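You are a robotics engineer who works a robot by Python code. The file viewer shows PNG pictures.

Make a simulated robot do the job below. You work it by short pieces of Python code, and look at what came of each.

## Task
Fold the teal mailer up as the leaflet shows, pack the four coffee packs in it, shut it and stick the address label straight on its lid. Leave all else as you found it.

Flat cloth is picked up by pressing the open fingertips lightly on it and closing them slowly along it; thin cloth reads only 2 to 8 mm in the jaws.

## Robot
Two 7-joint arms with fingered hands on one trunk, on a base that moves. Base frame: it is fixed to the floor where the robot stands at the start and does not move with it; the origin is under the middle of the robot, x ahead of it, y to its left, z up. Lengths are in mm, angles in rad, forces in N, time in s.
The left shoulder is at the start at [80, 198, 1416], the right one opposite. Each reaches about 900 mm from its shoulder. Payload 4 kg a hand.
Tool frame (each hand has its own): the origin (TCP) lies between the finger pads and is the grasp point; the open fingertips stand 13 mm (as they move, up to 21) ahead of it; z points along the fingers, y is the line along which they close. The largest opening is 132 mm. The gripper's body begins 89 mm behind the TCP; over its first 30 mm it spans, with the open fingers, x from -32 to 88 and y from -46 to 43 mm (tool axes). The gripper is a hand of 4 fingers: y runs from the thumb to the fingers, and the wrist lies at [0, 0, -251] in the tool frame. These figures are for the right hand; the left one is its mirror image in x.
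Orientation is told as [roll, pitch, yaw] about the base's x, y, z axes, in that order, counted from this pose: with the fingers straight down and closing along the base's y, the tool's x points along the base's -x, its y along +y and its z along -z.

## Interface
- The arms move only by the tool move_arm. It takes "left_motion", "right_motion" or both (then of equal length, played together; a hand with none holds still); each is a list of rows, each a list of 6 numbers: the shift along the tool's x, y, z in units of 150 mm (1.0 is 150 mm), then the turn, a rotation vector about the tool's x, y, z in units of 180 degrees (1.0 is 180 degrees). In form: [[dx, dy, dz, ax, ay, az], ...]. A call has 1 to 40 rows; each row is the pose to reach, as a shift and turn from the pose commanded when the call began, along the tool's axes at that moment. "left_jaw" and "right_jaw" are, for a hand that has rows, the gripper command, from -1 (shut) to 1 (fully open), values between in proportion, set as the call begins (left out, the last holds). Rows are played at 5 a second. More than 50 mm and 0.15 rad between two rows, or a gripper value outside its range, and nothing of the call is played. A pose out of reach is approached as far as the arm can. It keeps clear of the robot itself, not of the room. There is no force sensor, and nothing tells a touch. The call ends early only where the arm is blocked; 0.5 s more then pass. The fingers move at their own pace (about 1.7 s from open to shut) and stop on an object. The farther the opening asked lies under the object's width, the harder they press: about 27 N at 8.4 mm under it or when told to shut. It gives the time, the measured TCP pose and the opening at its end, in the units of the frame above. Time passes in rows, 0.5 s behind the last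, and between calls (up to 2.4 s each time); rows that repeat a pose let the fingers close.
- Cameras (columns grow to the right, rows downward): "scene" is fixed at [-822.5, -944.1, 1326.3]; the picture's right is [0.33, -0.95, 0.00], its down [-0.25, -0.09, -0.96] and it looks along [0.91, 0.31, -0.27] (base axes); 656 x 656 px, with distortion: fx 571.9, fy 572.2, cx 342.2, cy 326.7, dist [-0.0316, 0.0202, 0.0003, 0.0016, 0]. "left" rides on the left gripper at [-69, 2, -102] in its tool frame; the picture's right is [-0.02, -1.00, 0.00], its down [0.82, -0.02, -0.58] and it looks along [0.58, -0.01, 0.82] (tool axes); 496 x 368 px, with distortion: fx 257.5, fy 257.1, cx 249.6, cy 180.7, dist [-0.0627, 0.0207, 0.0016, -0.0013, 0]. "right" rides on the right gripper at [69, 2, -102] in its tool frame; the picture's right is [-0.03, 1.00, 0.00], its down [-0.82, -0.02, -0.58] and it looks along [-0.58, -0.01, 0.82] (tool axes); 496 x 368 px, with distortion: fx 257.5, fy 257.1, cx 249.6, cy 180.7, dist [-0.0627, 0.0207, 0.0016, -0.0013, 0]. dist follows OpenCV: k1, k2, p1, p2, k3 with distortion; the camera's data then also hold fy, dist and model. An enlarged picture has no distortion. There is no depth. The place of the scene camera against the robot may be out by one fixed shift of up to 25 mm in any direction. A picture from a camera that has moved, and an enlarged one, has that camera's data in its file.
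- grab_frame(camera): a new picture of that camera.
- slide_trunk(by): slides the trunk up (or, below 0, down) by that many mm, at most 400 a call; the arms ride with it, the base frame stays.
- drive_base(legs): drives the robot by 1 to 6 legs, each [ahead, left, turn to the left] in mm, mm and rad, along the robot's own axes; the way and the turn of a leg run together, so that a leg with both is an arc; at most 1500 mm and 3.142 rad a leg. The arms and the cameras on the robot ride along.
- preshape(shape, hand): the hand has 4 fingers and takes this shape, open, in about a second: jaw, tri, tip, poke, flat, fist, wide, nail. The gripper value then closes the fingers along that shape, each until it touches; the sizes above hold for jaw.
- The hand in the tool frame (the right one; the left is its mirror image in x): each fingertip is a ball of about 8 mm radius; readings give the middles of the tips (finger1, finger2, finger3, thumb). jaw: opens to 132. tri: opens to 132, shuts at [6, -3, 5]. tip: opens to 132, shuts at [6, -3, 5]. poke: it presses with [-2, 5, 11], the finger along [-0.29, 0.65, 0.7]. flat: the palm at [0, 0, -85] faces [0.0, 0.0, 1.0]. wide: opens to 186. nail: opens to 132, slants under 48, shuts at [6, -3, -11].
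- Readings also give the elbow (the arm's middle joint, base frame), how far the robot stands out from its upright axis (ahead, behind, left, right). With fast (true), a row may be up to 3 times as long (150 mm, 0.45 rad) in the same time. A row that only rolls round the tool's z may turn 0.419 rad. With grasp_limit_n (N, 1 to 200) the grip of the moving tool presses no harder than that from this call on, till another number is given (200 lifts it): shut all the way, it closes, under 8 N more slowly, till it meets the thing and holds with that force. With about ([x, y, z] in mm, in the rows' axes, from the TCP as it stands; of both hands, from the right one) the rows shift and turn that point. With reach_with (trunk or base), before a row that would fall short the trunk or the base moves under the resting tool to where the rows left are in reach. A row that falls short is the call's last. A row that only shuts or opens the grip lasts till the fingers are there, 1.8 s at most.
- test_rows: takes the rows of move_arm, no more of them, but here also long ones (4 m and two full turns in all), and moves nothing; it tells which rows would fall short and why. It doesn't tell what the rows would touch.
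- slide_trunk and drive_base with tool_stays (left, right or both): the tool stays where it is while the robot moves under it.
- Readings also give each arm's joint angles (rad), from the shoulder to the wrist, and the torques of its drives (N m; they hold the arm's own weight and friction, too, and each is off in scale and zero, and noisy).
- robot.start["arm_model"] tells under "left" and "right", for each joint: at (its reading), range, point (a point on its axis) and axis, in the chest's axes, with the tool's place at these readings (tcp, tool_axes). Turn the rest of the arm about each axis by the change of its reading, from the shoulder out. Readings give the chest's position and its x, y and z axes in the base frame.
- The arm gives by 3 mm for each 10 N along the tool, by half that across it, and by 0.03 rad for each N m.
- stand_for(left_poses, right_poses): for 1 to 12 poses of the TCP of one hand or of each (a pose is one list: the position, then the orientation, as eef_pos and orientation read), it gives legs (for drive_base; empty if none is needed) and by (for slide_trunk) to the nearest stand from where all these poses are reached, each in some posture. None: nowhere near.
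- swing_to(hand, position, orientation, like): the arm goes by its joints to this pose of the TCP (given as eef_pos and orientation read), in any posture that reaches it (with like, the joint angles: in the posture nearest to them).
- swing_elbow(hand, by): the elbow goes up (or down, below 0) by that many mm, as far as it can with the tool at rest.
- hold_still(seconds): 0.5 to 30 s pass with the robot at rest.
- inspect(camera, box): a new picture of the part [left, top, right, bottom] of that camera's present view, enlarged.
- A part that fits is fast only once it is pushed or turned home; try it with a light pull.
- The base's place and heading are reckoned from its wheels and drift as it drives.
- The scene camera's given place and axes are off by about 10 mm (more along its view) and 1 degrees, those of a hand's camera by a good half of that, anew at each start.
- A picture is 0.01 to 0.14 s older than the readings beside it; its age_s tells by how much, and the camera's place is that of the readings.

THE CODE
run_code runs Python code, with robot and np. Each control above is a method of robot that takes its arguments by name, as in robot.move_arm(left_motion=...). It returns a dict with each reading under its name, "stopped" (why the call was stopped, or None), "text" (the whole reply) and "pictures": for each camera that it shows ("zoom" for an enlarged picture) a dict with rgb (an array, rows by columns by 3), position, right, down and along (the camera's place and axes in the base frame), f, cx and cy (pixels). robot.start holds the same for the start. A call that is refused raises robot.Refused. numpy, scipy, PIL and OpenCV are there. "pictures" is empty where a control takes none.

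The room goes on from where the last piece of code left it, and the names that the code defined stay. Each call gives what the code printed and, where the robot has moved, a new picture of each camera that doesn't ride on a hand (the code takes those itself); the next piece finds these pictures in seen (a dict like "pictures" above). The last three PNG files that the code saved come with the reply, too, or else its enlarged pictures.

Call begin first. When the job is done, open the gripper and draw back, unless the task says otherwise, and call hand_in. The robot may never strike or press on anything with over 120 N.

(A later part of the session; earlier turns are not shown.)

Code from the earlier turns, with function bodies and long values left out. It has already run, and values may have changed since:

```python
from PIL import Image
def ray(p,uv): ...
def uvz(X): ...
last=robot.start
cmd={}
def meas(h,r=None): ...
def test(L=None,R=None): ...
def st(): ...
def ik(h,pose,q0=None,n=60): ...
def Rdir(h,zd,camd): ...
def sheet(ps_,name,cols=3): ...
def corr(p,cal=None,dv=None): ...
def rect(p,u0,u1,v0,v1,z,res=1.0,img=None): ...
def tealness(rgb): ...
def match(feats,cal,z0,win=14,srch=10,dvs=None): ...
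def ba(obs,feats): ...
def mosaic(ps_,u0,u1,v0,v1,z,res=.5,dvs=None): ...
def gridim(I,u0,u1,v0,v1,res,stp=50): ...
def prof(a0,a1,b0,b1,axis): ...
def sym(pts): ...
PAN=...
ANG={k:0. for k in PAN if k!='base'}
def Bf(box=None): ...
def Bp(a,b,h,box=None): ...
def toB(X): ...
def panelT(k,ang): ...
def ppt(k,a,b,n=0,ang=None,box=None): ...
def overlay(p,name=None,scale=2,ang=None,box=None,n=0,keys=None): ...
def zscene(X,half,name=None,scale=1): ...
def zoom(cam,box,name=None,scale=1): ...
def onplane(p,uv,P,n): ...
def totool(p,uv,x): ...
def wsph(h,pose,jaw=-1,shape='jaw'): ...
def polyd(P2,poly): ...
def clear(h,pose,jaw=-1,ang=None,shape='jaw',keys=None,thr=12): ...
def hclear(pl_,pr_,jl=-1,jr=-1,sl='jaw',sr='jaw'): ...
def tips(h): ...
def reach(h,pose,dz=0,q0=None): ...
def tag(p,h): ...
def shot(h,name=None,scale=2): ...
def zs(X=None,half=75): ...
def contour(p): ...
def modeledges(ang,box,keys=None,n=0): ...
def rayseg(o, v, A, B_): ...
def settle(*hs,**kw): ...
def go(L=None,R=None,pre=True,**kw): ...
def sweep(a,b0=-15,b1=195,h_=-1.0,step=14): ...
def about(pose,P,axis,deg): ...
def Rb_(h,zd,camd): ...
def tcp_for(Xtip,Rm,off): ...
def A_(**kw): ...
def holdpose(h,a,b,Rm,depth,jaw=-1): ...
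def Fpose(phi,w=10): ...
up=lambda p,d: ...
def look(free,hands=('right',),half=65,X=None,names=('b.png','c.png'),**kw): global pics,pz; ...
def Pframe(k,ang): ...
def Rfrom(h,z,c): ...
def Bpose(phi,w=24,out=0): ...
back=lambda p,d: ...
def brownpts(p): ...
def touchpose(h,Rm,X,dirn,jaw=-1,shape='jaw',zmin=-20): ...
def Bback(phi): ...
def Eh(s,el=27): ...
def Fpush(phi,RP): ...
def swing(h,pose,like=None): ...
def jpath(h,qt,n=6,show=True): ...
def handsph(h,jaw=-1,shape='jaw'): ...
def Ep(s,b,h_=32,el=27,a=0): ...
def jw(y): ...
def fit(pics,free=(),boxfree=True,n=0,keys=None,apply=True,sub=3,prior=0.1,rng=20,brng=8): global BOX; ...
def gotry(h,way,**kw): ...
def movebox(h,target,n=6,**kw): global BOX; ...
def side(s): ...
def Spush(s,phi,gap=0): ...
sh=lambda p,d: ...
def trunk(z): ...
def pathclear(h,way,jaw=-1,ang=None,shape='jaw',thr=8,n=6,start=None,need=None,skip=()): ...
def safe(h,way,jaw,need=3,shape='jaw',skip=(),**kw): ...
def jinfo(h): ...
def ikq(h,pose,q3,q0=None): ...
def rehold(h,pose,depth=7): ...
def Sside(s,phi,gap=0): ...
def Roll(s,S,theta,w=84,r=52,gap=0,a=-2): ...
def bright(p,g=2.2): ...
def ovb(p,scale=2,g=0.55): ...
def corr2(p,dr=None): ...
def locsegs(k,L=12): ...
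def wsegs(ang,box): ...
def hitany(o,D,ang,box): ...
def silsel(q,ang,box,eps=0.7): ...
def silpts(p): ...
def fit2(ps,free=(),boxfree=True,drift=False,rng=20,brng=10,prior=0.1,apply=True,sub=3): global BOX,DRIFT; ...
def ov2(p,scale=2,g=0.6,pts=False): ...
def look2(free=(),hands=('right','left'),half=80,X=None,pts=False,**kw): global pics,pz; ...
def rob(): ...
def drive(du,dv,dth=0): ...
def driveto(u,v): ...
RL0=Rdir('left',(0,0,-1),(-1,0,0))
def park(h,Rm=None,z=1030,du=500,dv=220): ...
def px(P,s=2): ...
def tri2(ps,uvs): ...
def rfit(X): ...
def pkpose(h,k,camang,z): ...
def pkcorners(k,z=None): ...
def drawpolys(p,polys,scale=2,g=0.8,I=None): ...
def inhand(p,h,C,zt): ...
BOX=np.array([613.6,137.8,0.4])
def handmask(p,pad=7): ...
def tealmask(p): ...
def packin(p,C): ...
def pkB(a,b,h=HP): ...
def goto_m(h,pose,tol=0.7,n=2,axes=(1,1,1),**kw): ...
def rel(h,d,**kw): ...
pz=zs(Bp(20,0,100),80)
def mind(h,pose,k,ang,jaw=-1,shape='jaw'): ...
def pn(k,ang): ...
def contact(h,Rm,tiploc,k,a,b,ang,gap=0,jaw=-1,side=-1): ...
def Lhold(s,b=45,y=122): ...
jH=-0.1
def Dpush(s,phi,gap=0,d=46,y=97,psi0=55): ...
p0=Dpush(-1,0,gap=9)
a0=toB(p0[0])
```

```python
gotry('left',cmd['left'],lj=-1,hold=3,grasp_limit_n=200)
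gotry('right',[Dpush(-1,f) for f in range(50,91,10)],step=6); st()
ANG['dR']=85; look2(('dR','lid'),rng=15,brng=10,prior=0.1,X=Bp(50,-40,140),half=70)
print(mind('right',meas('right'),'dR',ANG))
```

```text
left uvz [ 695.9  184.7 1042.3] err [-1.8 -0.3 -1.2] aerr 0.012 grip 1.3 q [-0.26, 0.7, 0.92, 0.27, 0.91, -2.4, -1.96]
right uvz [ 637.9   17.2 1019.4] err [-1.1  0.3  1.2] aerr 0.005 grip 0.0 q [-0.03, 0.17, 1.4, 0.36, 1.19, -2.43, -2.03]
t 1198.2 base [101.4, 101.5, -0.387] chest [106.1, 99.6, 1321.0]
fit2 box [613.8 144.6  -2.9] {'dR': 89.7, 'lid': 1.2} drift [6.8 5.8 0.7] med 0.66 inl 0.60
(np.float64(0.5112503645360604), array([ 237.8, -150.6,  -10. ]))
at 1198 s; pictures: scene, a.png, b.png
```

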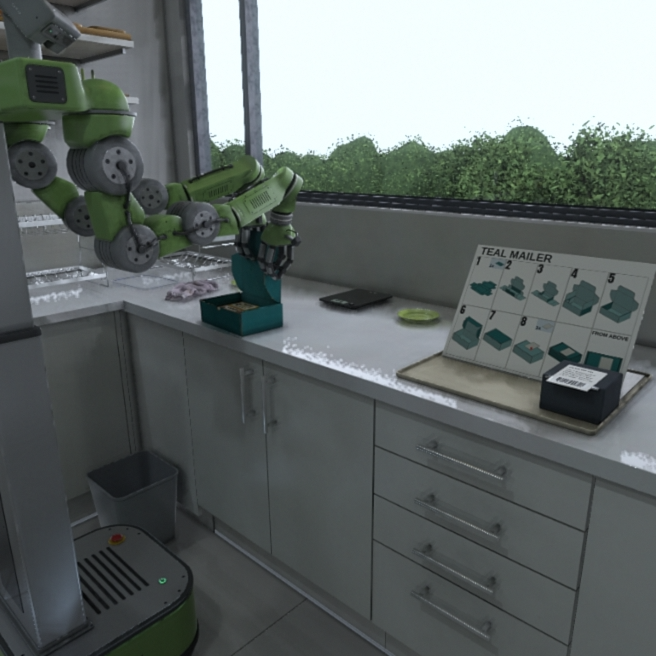

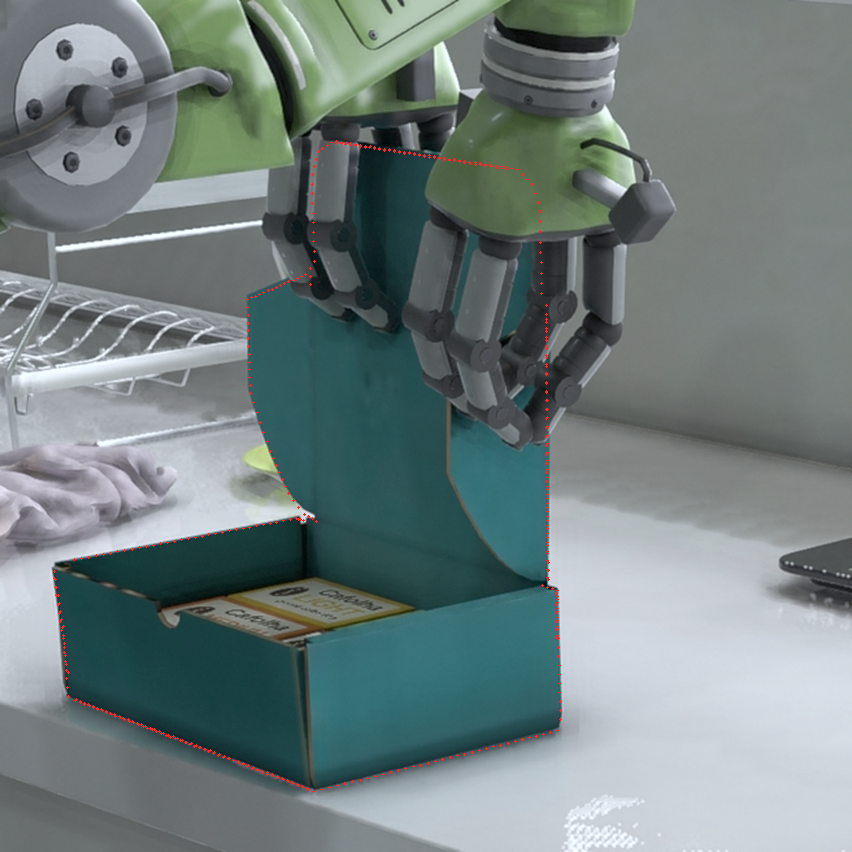

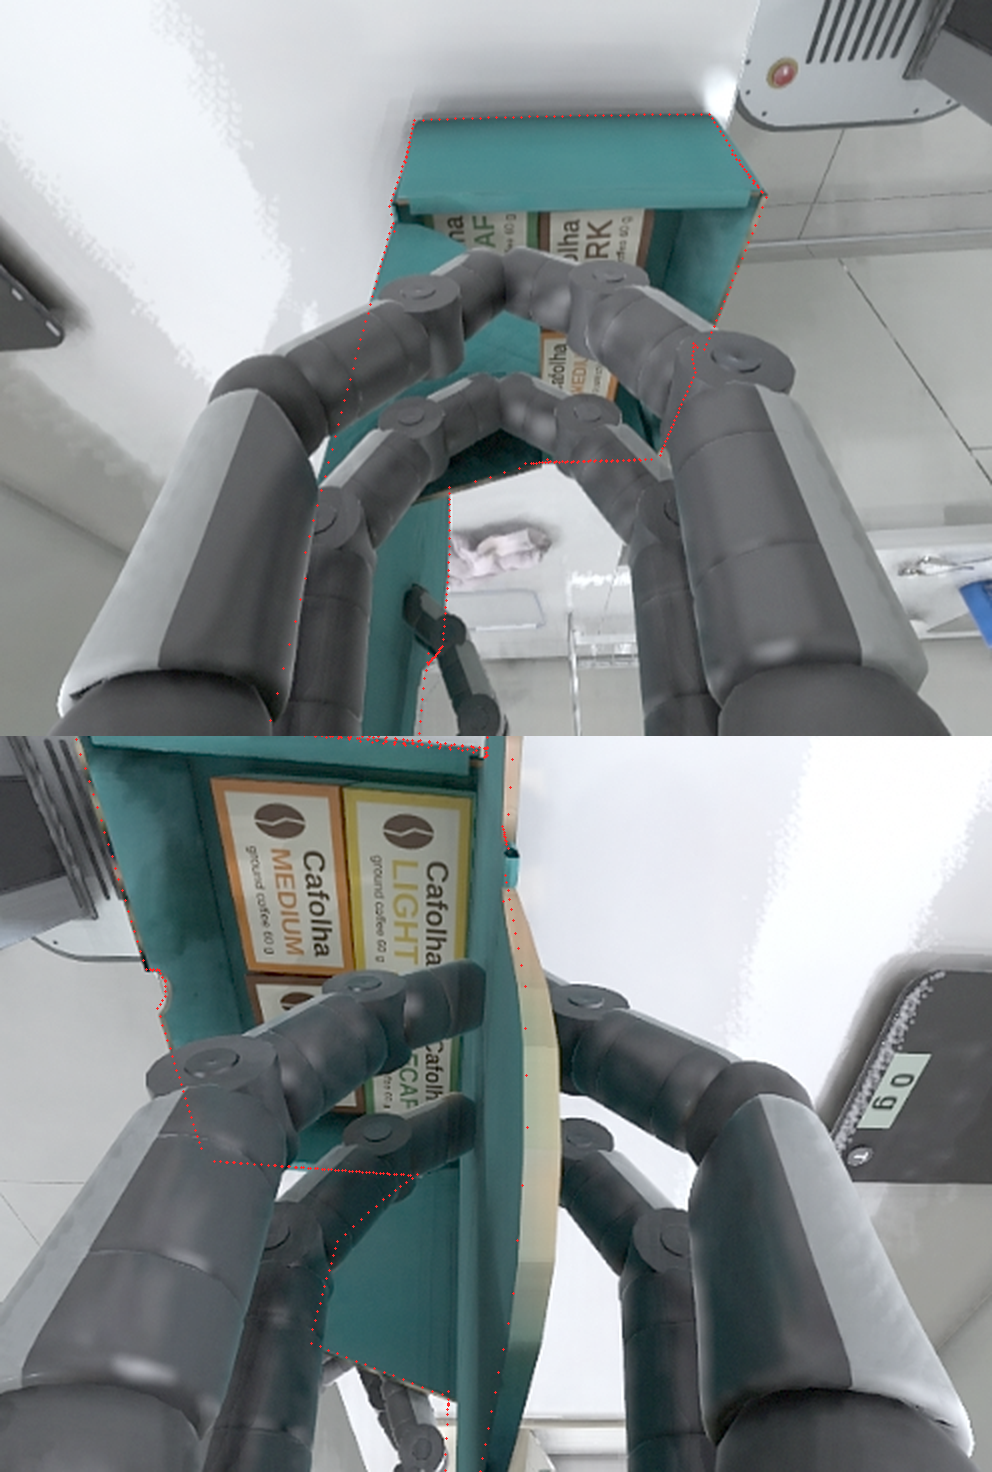

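```python
def fitbrown(ps,keys,rng=25,apply=True):
    D=[]
    for p in ps:
        P=brownpts(p)
        if len(P): P=P[::max(1,len(P)//400)]; q=corr2(p); D.append((*ray(q,P),max(140,np.linalg.norm(q['position']-Bp(0,0,100)))*(0.7 if p['hand']=='scene' else 1)))
    for k in keys:
        best=[]
        for a in np.arange(ANG[k]-rng,ANG[k]+rng+.1,0.5):
            A,B_=modeledges(A_(**{k:a}),BOX,[k]); best.append((sum(np.exp(-(rayseg(o,v,A,B_)*w/1.5)**2).sum() for o,v,w in D),a))
        sc,a=max(best); print('brown',k,a,'score %.0f'%sc,'floor %.0f'%np.median([b[0] for b in best]))
        if apply: ANG[k]=a
def ovk(p,keys,scale=2,g=0.7):
    return drawpolys(p,[np.array([ppt(k,a,b) for a,b in PAN[k][3]]) for k in keys],scale,g,I=ov2(p,scale,g))
gotry('right',[Dpush(-1,f) for f in (97,104,111)],step=5,hold=2)
ANG['dR']=111; pz=zs(Bp(50,-60,140),55); fitbrown([pz],['dR'],rng=12); Image.fromarray(ovk(pz,['dR'],1.3)).save('c.png')
gotry('right',[cmd['right']],hold=39); gotry('right',[cmd['right']],hold=30)
gotry('right',[Dpush(-1,f) for f in (104,97,90,83,76)]+[Dpush(-1,72,gap=6)],step=5,hold=5)
ANG['dR']=85; look2(('dR','lid'),rng=15,brng=5,prior=0.1,X=Bp(50,-40,140),half=70); fitbrown([pz]+pics,['dR'],rng=15)
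Image.fromarray(ovk(pz,['dR'],1.3)).save('a.png'); Image.fromarray(ovk(pics[0],['dR'])).save('b.png')
```

```text
brown dR 116.5 score 0 floor 0
fit2 box [613.6 140.1  -0.9] {'dR': 86.1, 'lid': 0.8} drift [6.8 5.8 0.7] med 0.61 inl 0.66
brown dR 84.64742677140171 score 12 floor 0
at 1221 s; pictures: scene, c.png, a.png, b.png
```

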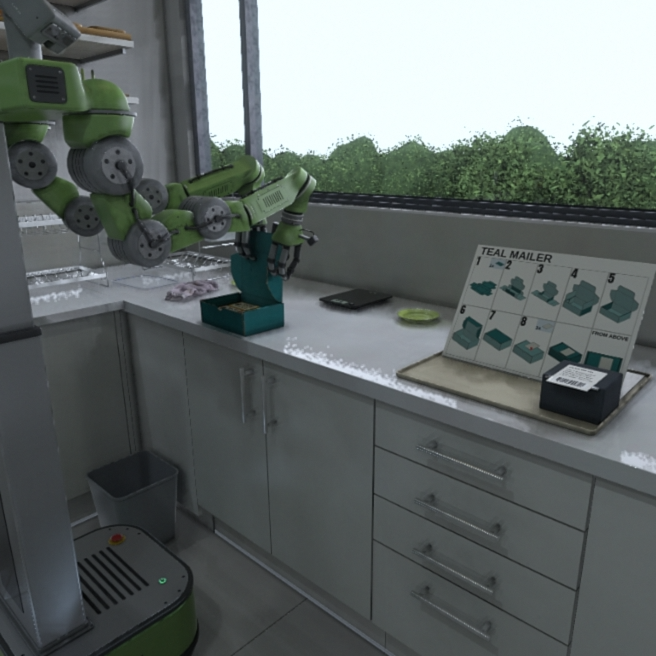

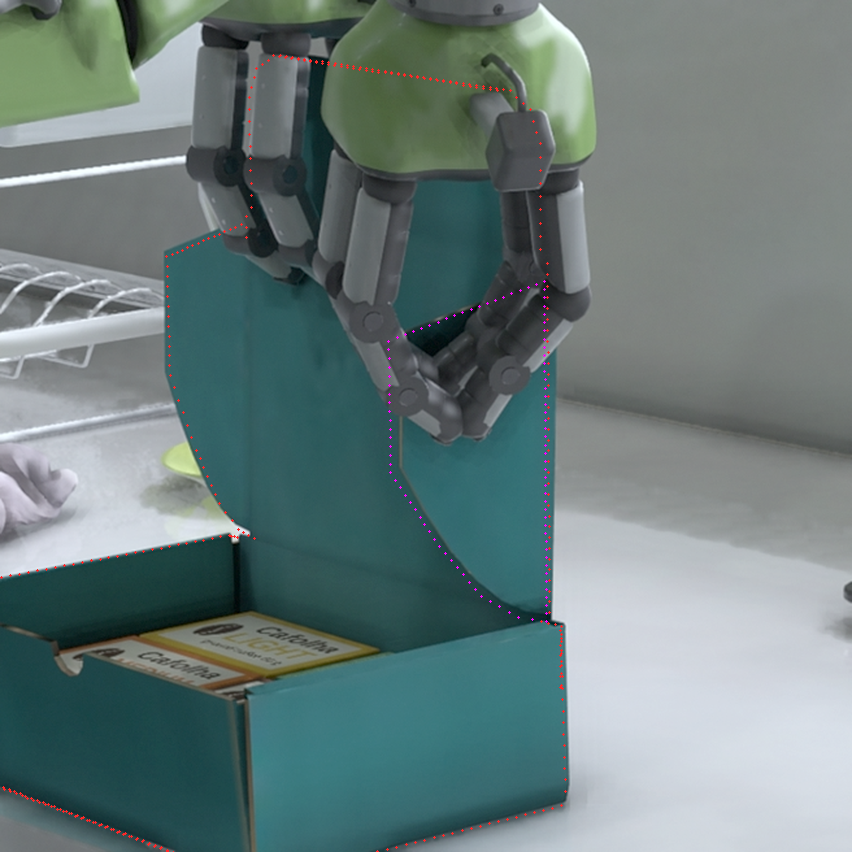

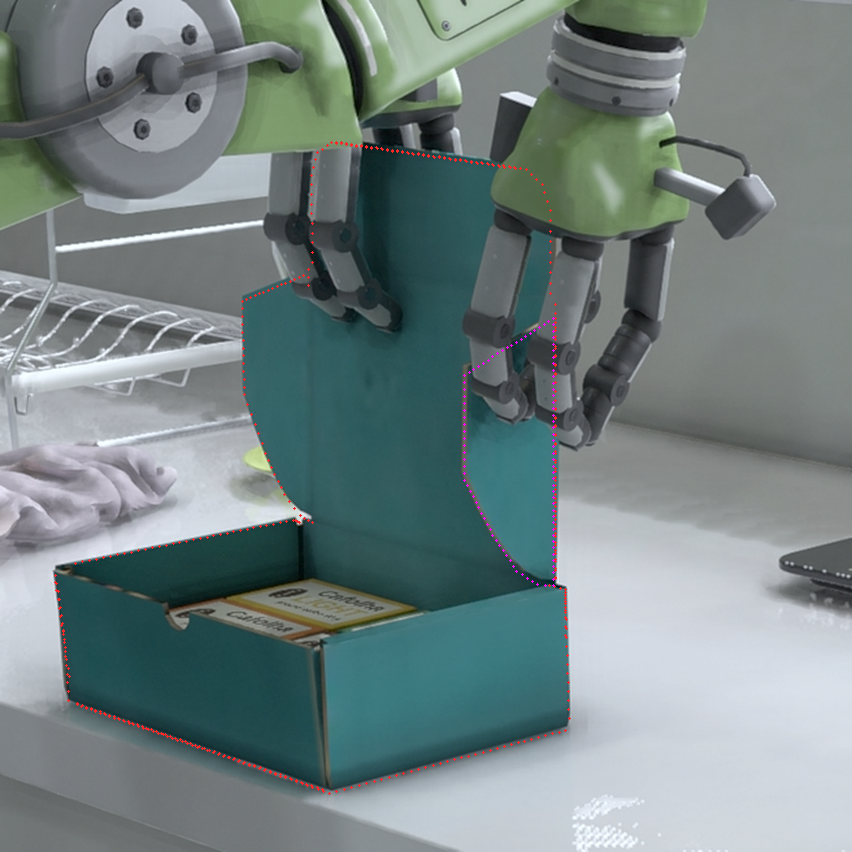

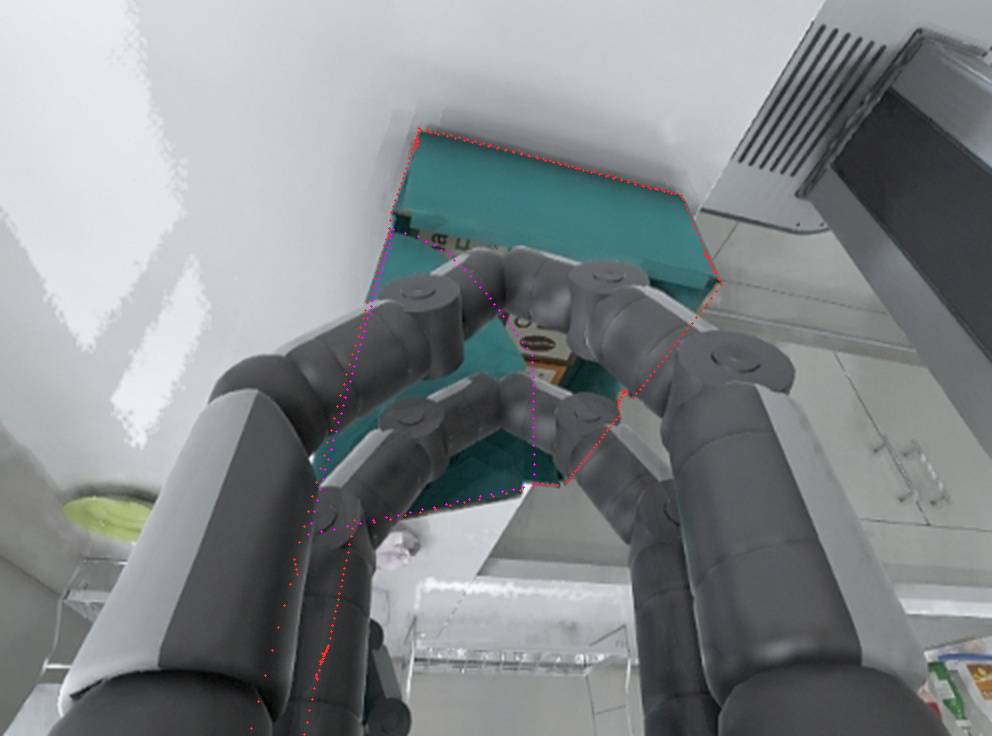

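```python
ANG['dR']=85.5
RLl=Rb_('left',(0,0,-1),(0,1,0)); RRr=Rb_('right',(0,0,-1),(0,-1,0))
safe('right',[sh(cmd['right'],Bf()[1]@np.array([10,-60,20]))],-1,need=1)
gotry('left',cmd['left'],lj=jH,hold=5)
safe('left',[Lhold(1,45,132),Lhold(1,225,132)],jH,step=18,need=0)
gotry('left',cmd['left'],lj=-1,hold=5)
p0=Dpush(1,0,gap=9); a0=toB(p0[0])
safe('left',[(Bp(a0[0],235,a0[2]),p0[1]),p0],-1); settle('left')
gotry('right',[Lhold(-1,200,150)],rj=jH,step=20,hold=3)
safe('right',[Lhold(-1,45,150),Lhold(-1,45,130)],jH,step=15); settle('right'); st()
look2(('lid','dR','dL'),rng=6,brng=3,prior=0.2,X=Bp(50,0,150)); fitbrown([pz]+pics,['dR'],rng=8)
Image.fromarray(np.vstack([ovk(p,['dR']) for p in pics])).save('b.png')
```

```text
left uvz [ 744.4  295.2 1018.6] err [-2.  -0.8 -0.4] aerr 0.007 grip 0.0 q [-0.04, 0.98, 0.46, 0.39, 0.93, -2.37, -2.83]
right uvz [ 692.    94.5 1049.6] err [-0.9  0.6  0.1] aerr 0.004 grip 58.7 q [-0.27, 0.72, 0.96, 0.24, 0.96, -2.46, -1.89]
t 1242.3 base [101.4, 101.4, -0.387] chest [106.4, 100.0, 1308.2]
fit2 box [615.6 139.6  -1.3] {'lid': 1.1, 'dR': 87.7, 'dL': 3.3} drift [6.8 5.8 0.7] med 0.90 inl 0.66
brown dR 90.74882828491069 score 104 floor 6
at 1242 s; pictures: scene, a.png, b.png
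```

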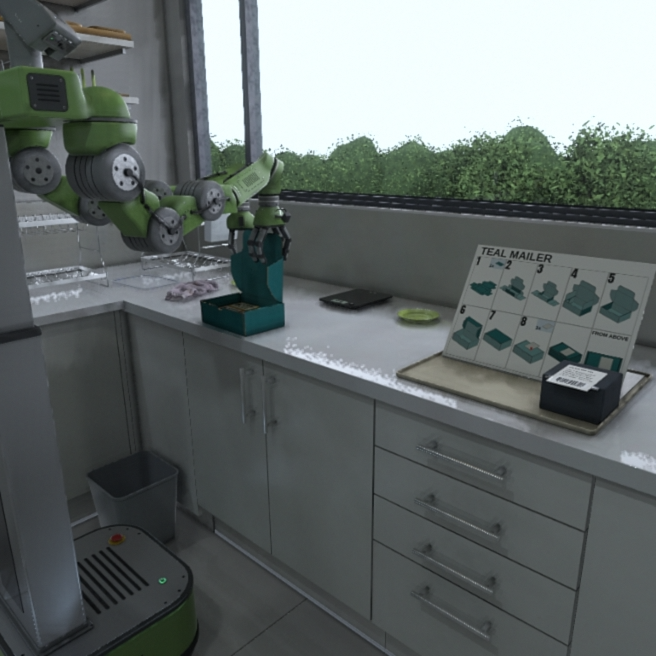

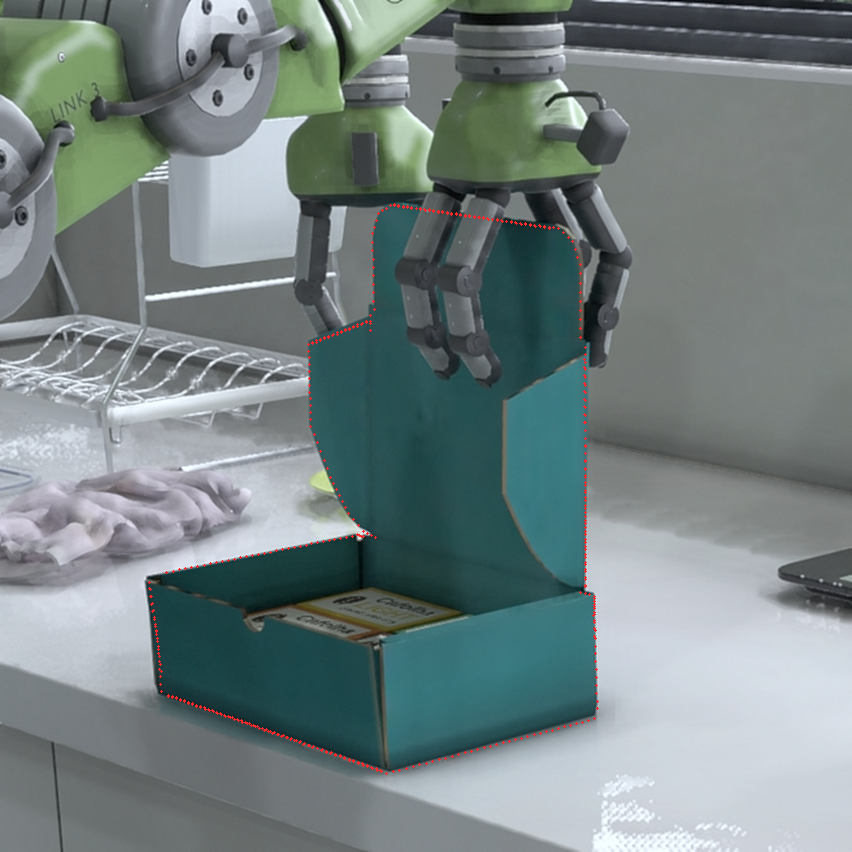

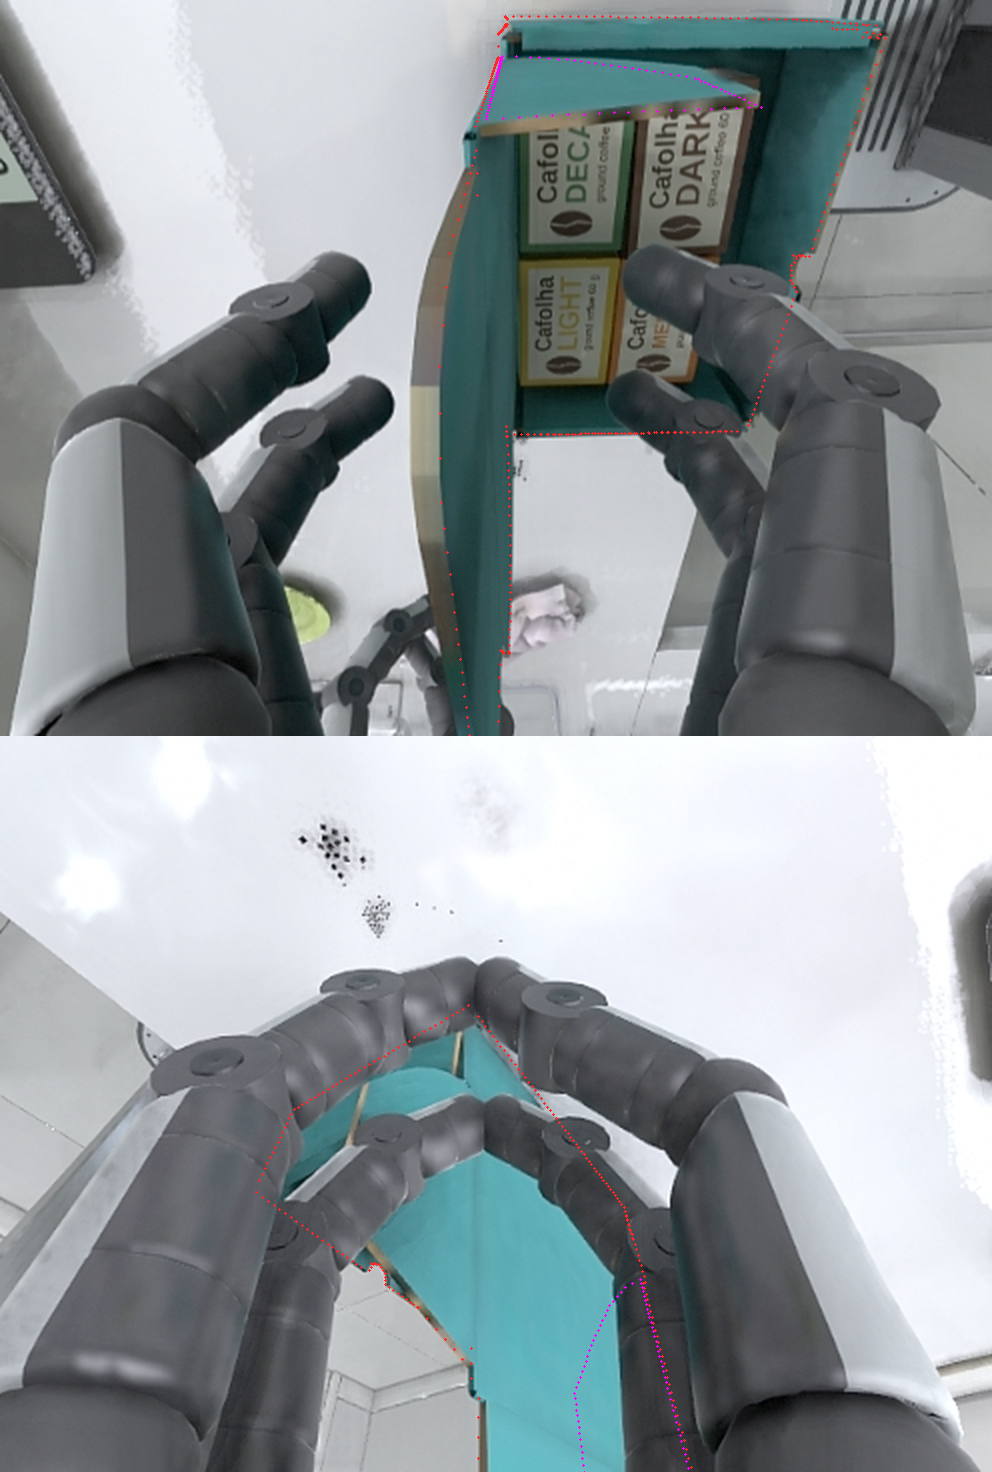

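```python
ANG['dR']=88; ANG['dL']=0
gotry('right',up(cmd['right'],-6),step=3); gotry('right',cmd['right'],rj=-1,hold=8,grasp_limit_n=200); print(last['right_grip_width'])
gotry('left',[Dpush(1,f) for f in range(0,61,10)],step=6); st()
ANG['dL']=54; BOX=BOX+np.array([-2,-3,2.5]); look2(('dL','lid'),rng=15,brng=8,prior=0.1,X=Bp(50,0,140),half=75)
print(mind('left',meas('left'),'dL',ANG))
```

```text
0.1
left uvz [ 671.   283.3 1017.7] err [-0.5  0.6 -0.5] aerr 0.004 grip 0.0 q [0.0, 0.6, 1.03, 0.22, 1.28, -2.58, -2.57]
right uvz [ 693.9   93.6 1044.7] err [ 1.  -0.3  1.2] aerr 0.010 grip 0.1 q [-0.27, 0.72, 0.94, 0.25, 0.94, -2.45, -1.91]
t 1251.3 base [101.4, 101.4, -0.387] chest [106.2, 100.3, 1308.2]
fit2 box [615.9 134.9   2.7] {'dL': 54.4, 'lid': 2.4} drift [6.8 5.8 0.7] med 0.79 inl 0.70
(np.float64(3.0134105893344643), array([237.4, 142.2, -12.5]))
at 1251 s; pictures: scene, a.png, b.png
```

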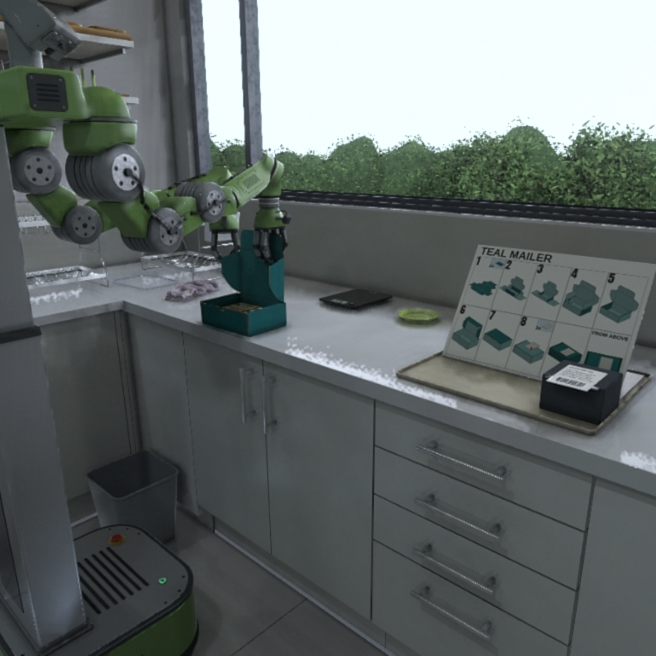

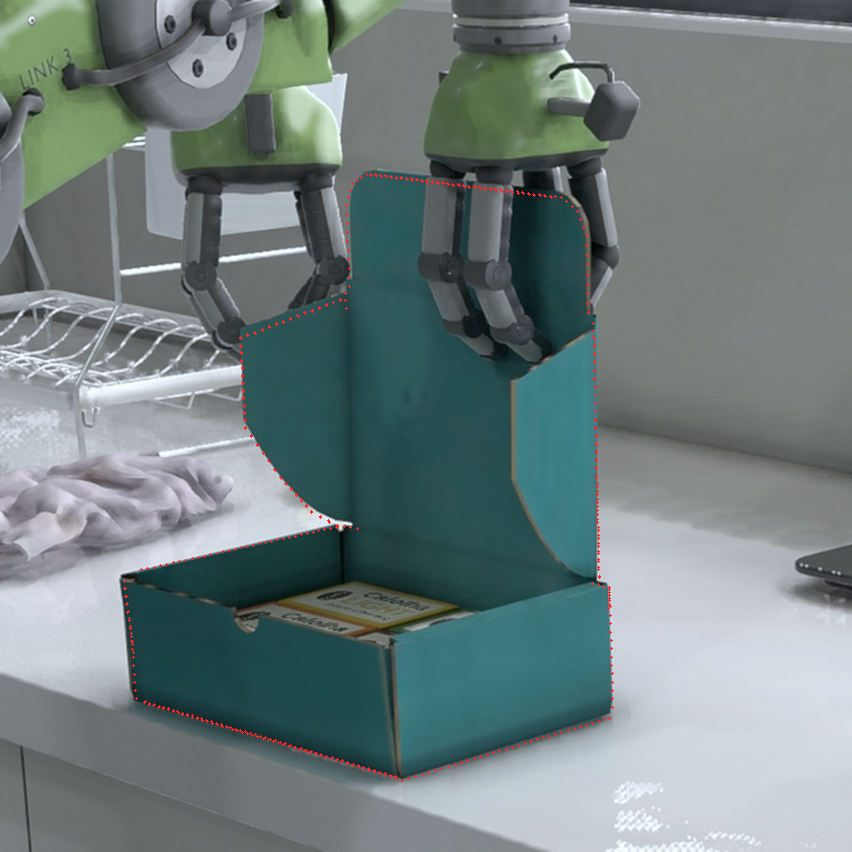

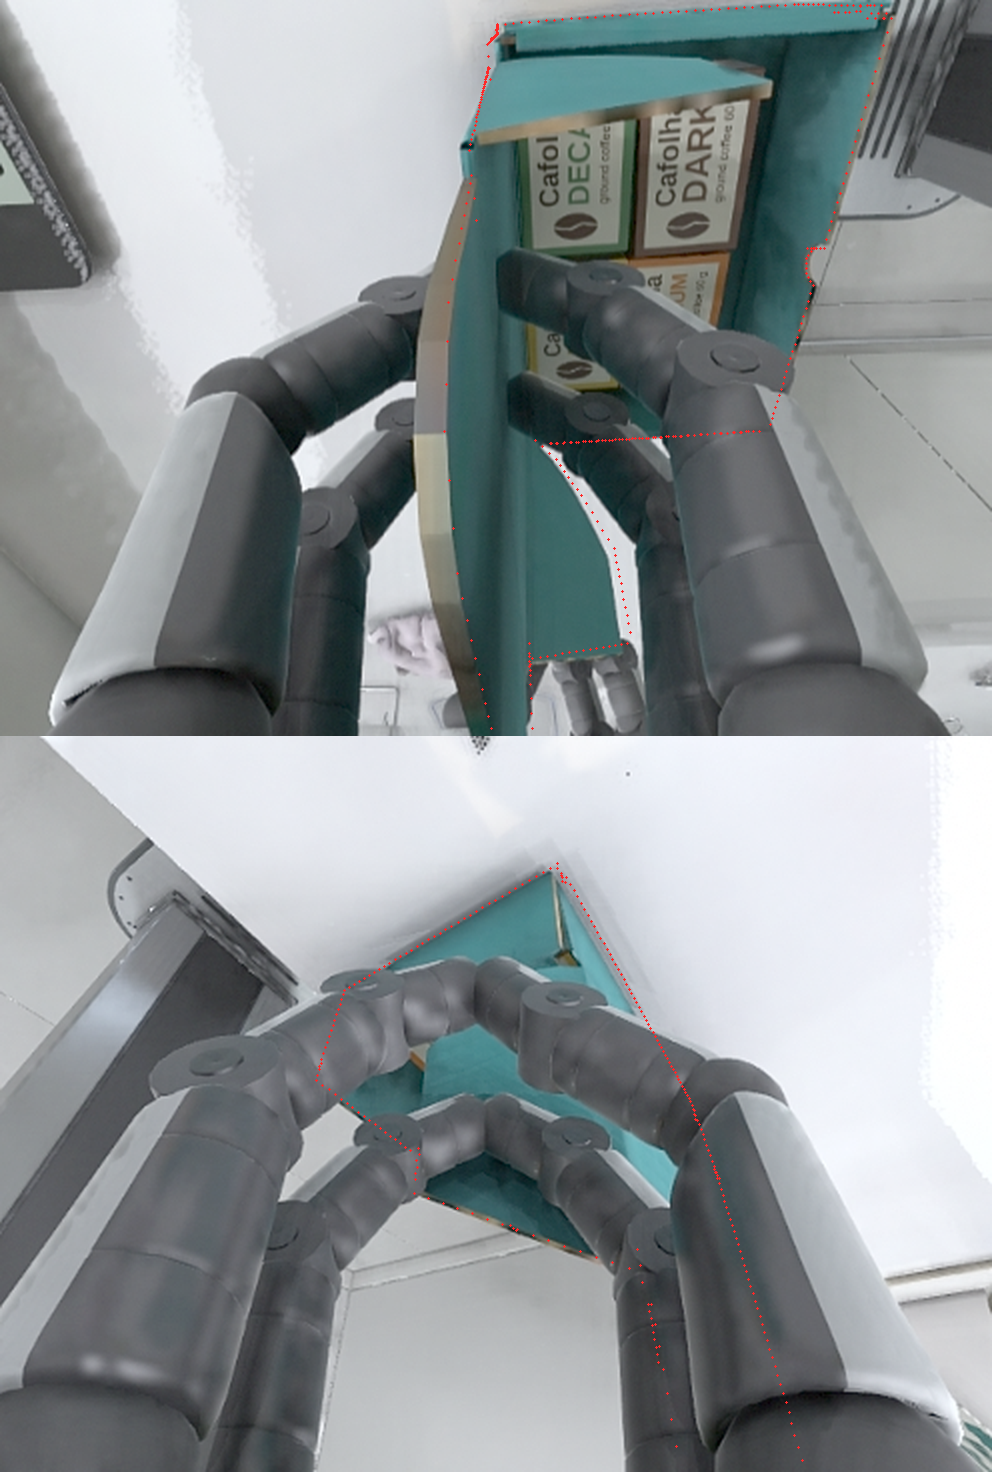

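```python
gotry('left',[Dpush(1,f) for f in range(60,91,10)],step=6); st()
ANG['dL']=88; look2(('dL','lid'),rng=15,brng=6,prior=0.1,X=Bp(50,0,140),half=75)
print(mind('left',meas('left'),'dL',ANG))
```

```text
left uvz [ 637.5  262.4 1018.1] err [-2.5  1.1  0.5] aerr 0.006 grip 0.0 q [-0.02, 0.2, 1.46, 0.26, 1.18, -2.41, -2.08]
right uvz [ 693.9   93.6 1044.6] err [ 1.  -0.3  1.1] aerr 0.011 grip 0.1 q [-0.27, 0.72, 0.93, 0.25, 0.94, -2.45, -1.91]
t 1253.6 base [101.4, 101.4, -0.387] chest [106.0, 99.3, 1307.2]
fit2 box [614.9 134.1   2.6] {'dL': 91.5, 'lid': 2.0} drift [6.8 5.8 0.7] med 0.94 inl 0.68
(np.float64(3.1131456015897605), array([237.4, 139. , -12.6]))
at 1254 s; pictures: scene, a.png, b.png
```

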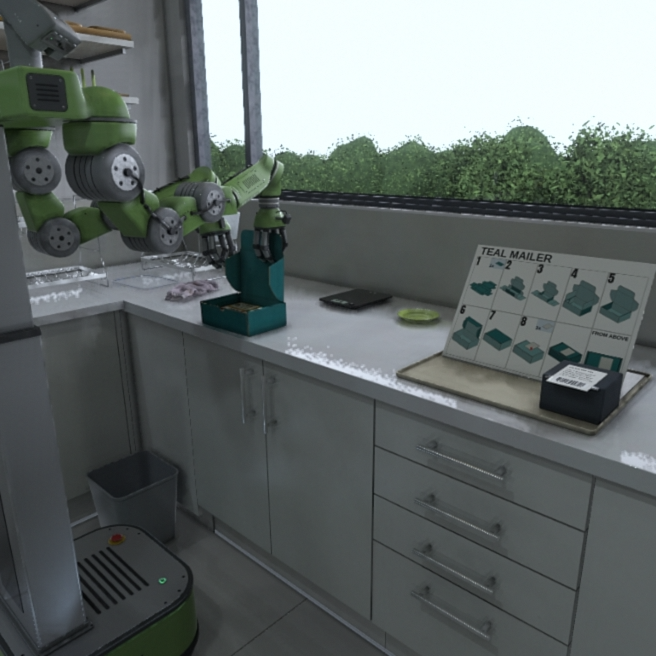

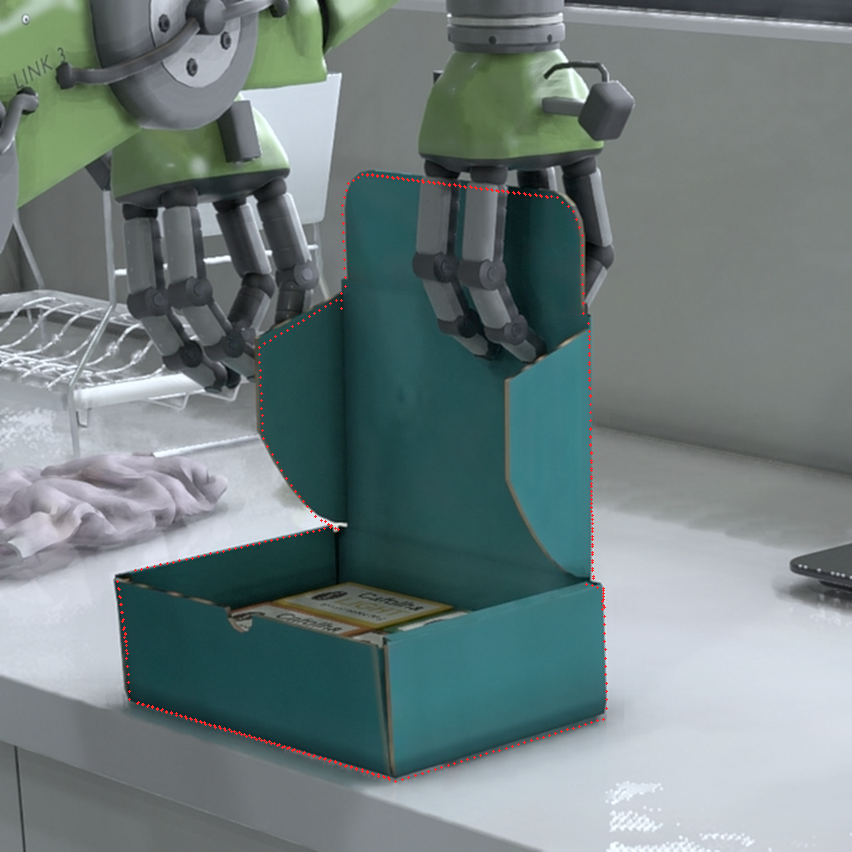

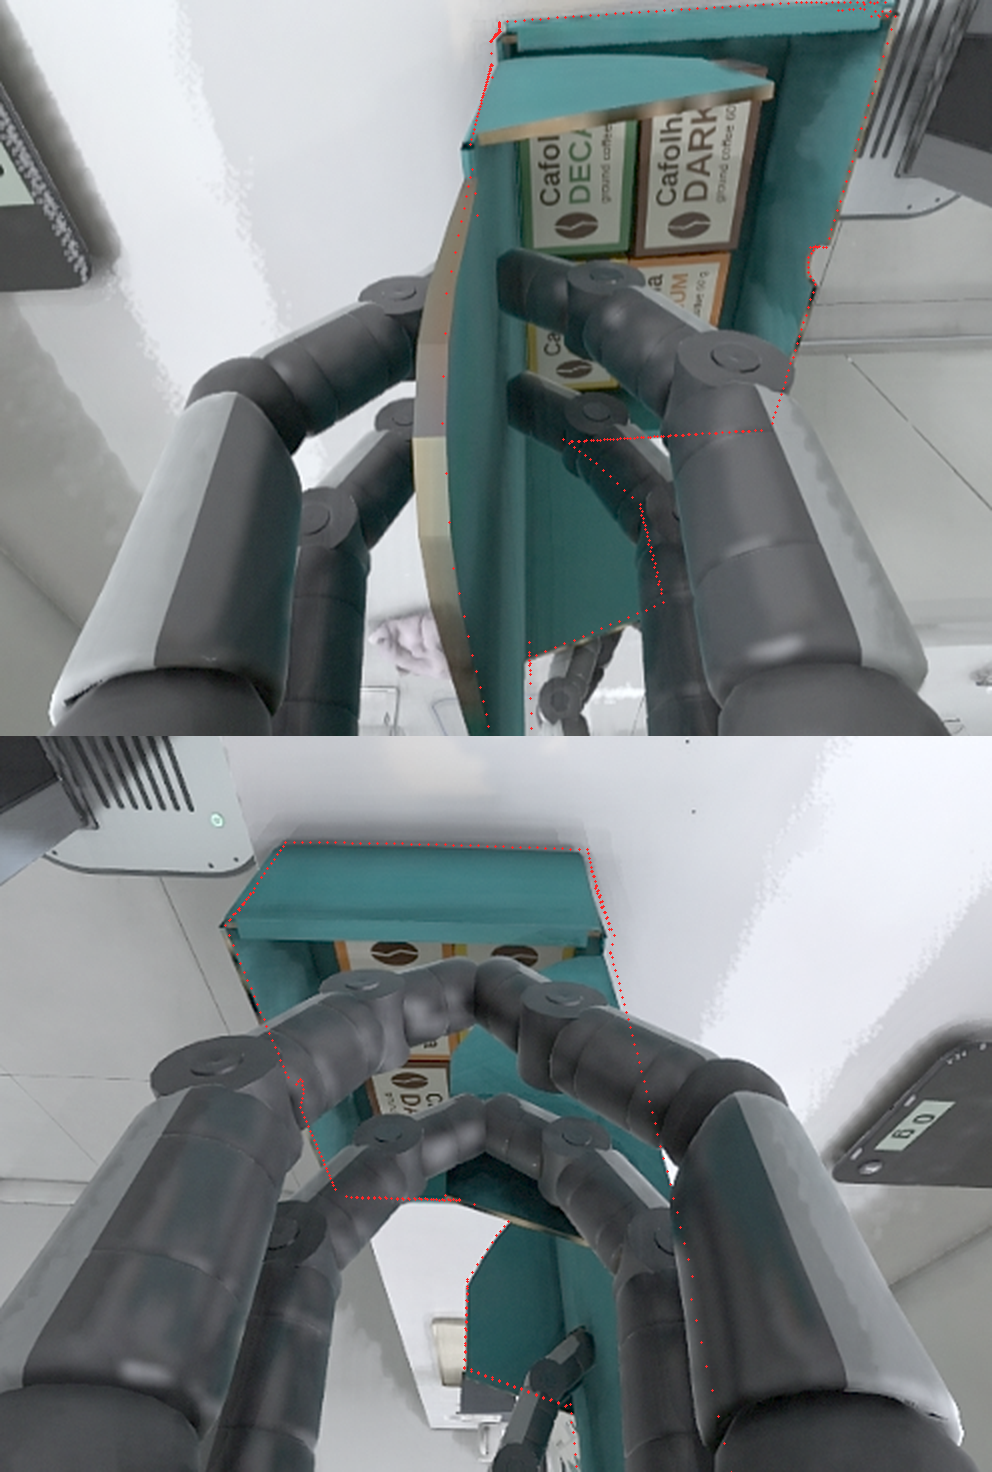

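```python
gotry('left',[Dpush(1,f) for f in (97,104,110)],step=5,hold=2)
gotry('left',[cmd['left']],hold=39); gotry('left',[cmd['left']],hold=30)
gotry('left',[Dpush(1,f) for f in (104,97,90,83,76)]+[Dpush(1,72,gap=6)],step=5,hold=3)
ANG['dL']=86
gotry('left',[sh(cmd['left'],Bf()[1]@np.array([5,40,25]))],step=15)
RLl=Rb_('left',(0,0,-1),(0,1,0)); RRr=Rb_('right',(0,0,-1),(0,-1,0))
gotry('right',cmd['right'],rj=jH,hold=5)
safe('right',[Lhold(-1,45,152)],jH,step=10,need=0); safe('right',[Lhold(-1,160,152)],jH,step=20)
safe('left',[(Bp(10,165,225),RLl),(Bp(5,50,225),RLl)],jH); settle('left')
look2(('lid','dL'),rng=10,brng=5,prior=0.1,X=Bp(50,0,150)); fitbrown([pics[1]],['dL'],rng=10)
Image.fromarray(np.vstack([ovk(p,['dR','dL']) for p in pics])).save('b.png')
```

```text
fit2 box [615.2 136.4   1. ] {'lid': 1.0, 'dL': 86.9} drift [6.8 5.8 0.7] med 0.63 inl 0.71
brown dL 84.44539896162199 score 136 floor 52
at 1285 s; pictures: scene, a.png, b.png
```

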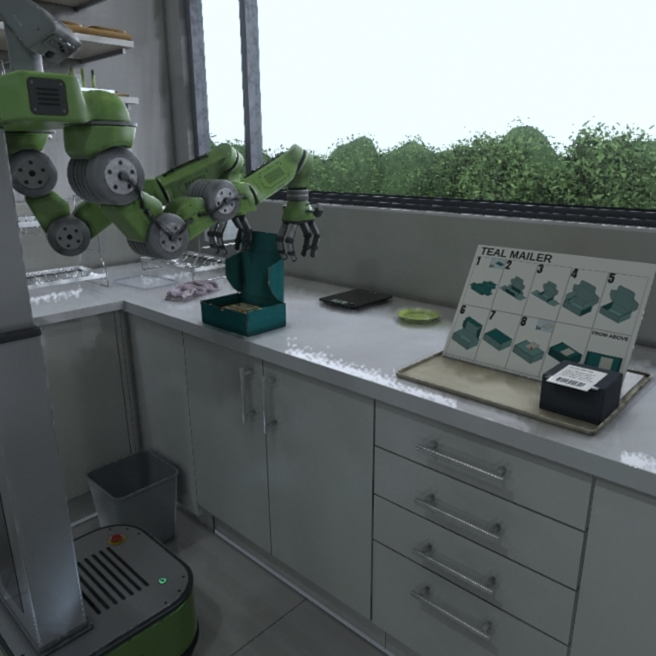

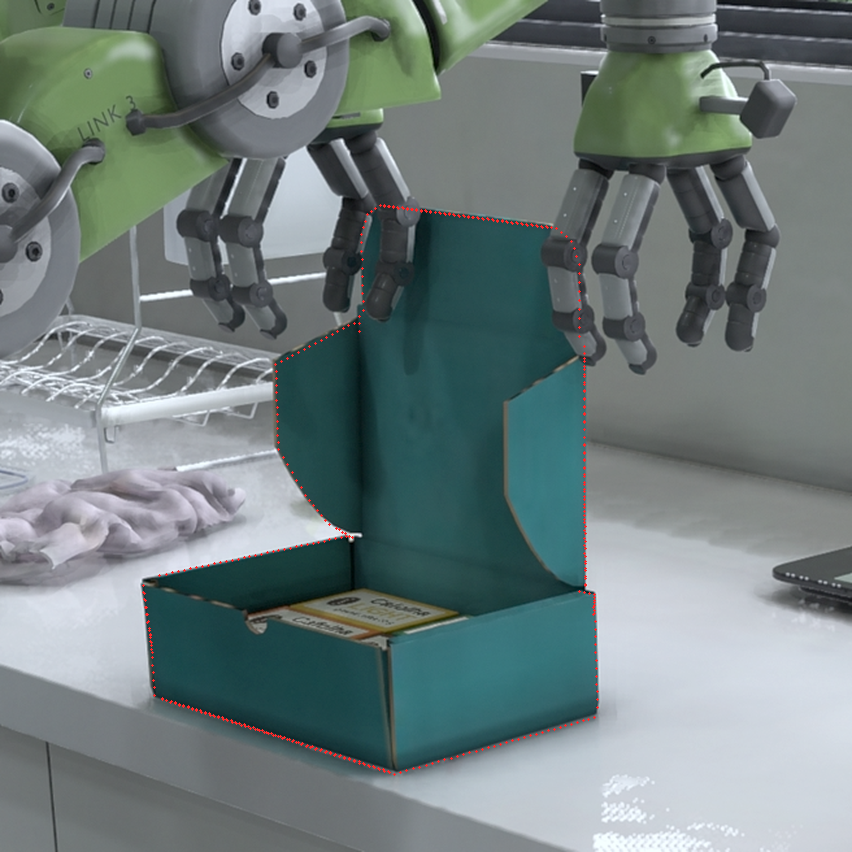

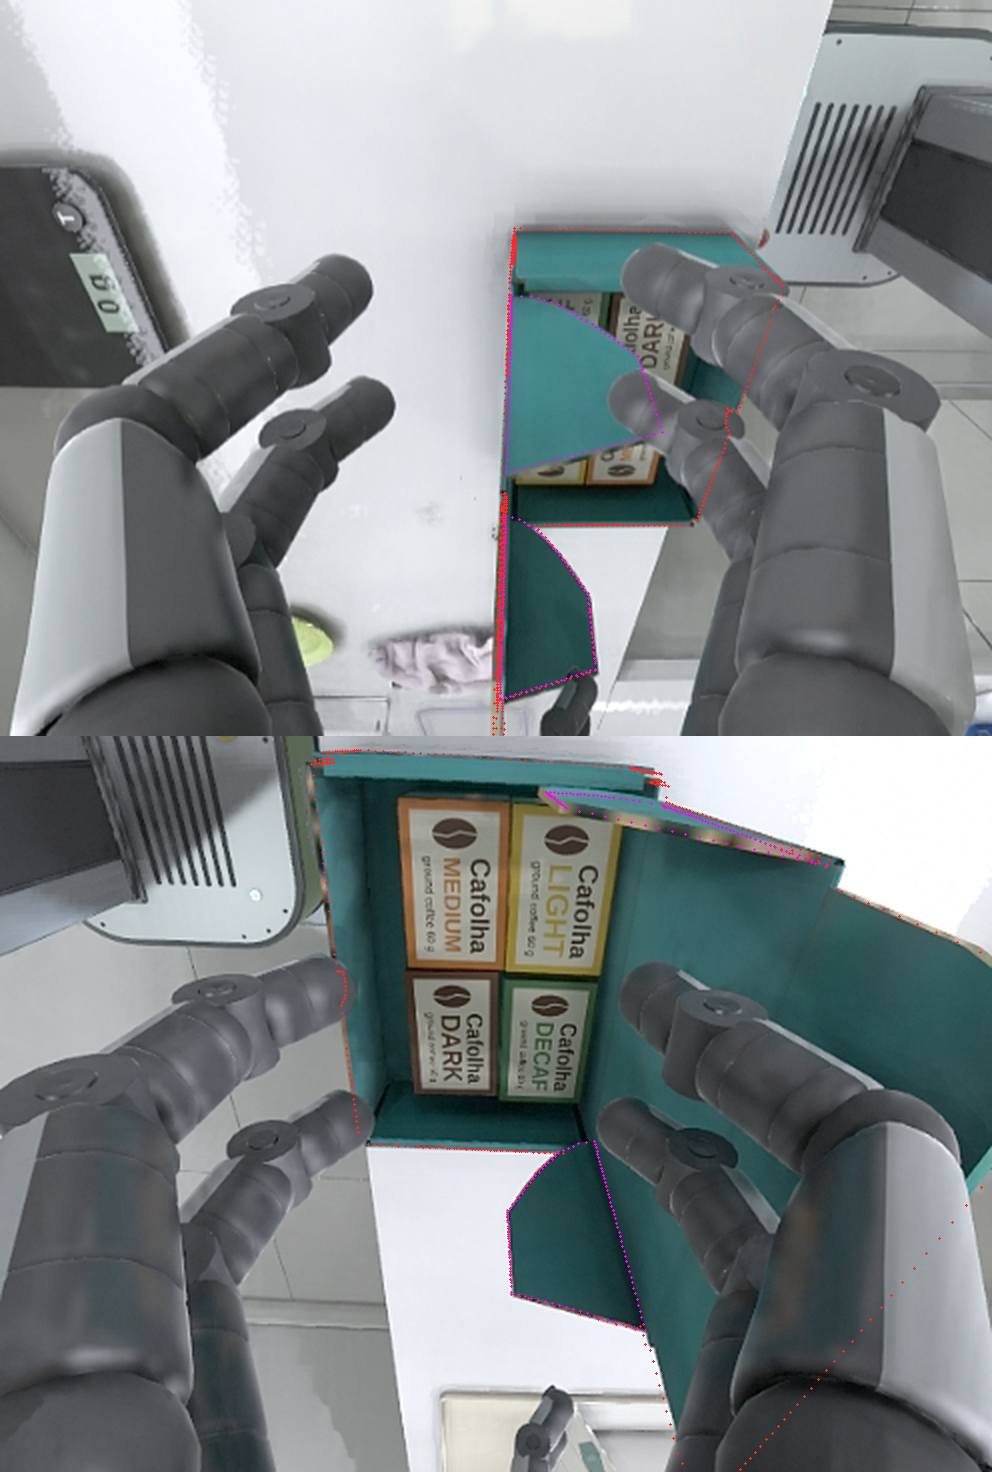

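```python
ANG['dL']=84.5; ANG['dR']=88
safe('left',[(Bp(-70,90,225),RLl)],jH); gotry('left',[(Bp(-85,100,200),RL0)],step=25)
safe('right',[(Bp(0,-230,230),RRr)],jH)
driveto(85,190)
RLl=Rb_('left',(0,0,-1),(0,1,0)); RRr=Rb_('right',(0,0,-1),(0,-1,0))
look2(('lid',),drift=True,rng=3,brng=8,prior=0.1,X=Bp(30,0,130))
def Fhold(d=35,y=80,pitch=30,lam=None,phi=None,back_=0):
    ang=A_(lid=ANG['lid'] if lam is None else lam,dL=ANG['dL'] if phi is None else phi); X=ppt('dL',140+y,97+d,0,ang); n=pn('dL',ang)
    t=np.radians(pitch); z=Bf()[1]@np.array([np.cos(t),0,-np.sin(t)]); z=z-n*(z@n); z/=np.linalg.norm(z); c=np.cross(n,z); c=c*np.sign(-c[2])
    Rm=Rdir('left',uvz(z),uvz(c)); return (X-z*(5+back_),Rm)
def Tpush(theta,gap=0,b=40,d=52):
    ang=A_(tuck=theta); return contact('right',Rb_('right',(0,0,-1),(0,-1,0)),(0,0,5),'tuck',278.5+d,b,ang,gap)
fh=Fhold(phi=87); print(np.round(toB(fh[0]),1),clear('left',fh,-0.5))
for t in (0,20,45,70,90,106):
    p=Tpush(t); ang=A_(tuck=t); print(t,np.round(toB(p[0]),0),'contact',np.round(mind('right',p,'tuck',ang)[1],0),clear('right',p,-1,ang),'holder',clear('left',fh,-1,ang,keys=['tuck']),'hands',hclear(fh,p))
print(test(L=[Fhold(phi=87,back_=60),fh])[:300]); st()
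```

```text
Traceback (most recent call last):
  File "code162", line 2, in <module>
    safe('left',[(Bp(-70,90,225),RLl)],jH); gotry('left',[(Bp(-85,100,200),RL0)],step=25)
    ~~~~^^^^^^^^^^^^^^^^^^^^^^^^^^^^^^^^^^
  File "code93", line 16, in safe
    return gotry(h,way,**kw)
  File "code77", line 5, in gotry
    return go(**{('L' if h=='left' else 'R'):way},**kw)
  File "code29", line 9, in go
    if 'every row is in reach' not in t: raise RuntimeError('PRETEST '+' | '.join(l for l in t.split('\n') if 'fingertips' not in l))
                                         ^^^^^^^^^^^^^^^^^^^^^^^^^^^^^^^^^^^^^^^^^^^^^^^^^^^^^^^^^^^^^^^^^^^^^^^^^^^^^^^^^^^^^^^^^^^^
RuntimeError: PRETEST left hand would fall short: row 1 (row 1: joint 3, 6 at its end (1 is at the shoulder); short by 48.0 mm and 0.0 rad; the last pose is in reach with the trunk moved by 100.0 mm; with reach_with the robot looks for a place from which the rows are in reach)
at 1285 s; pictures: scene
```

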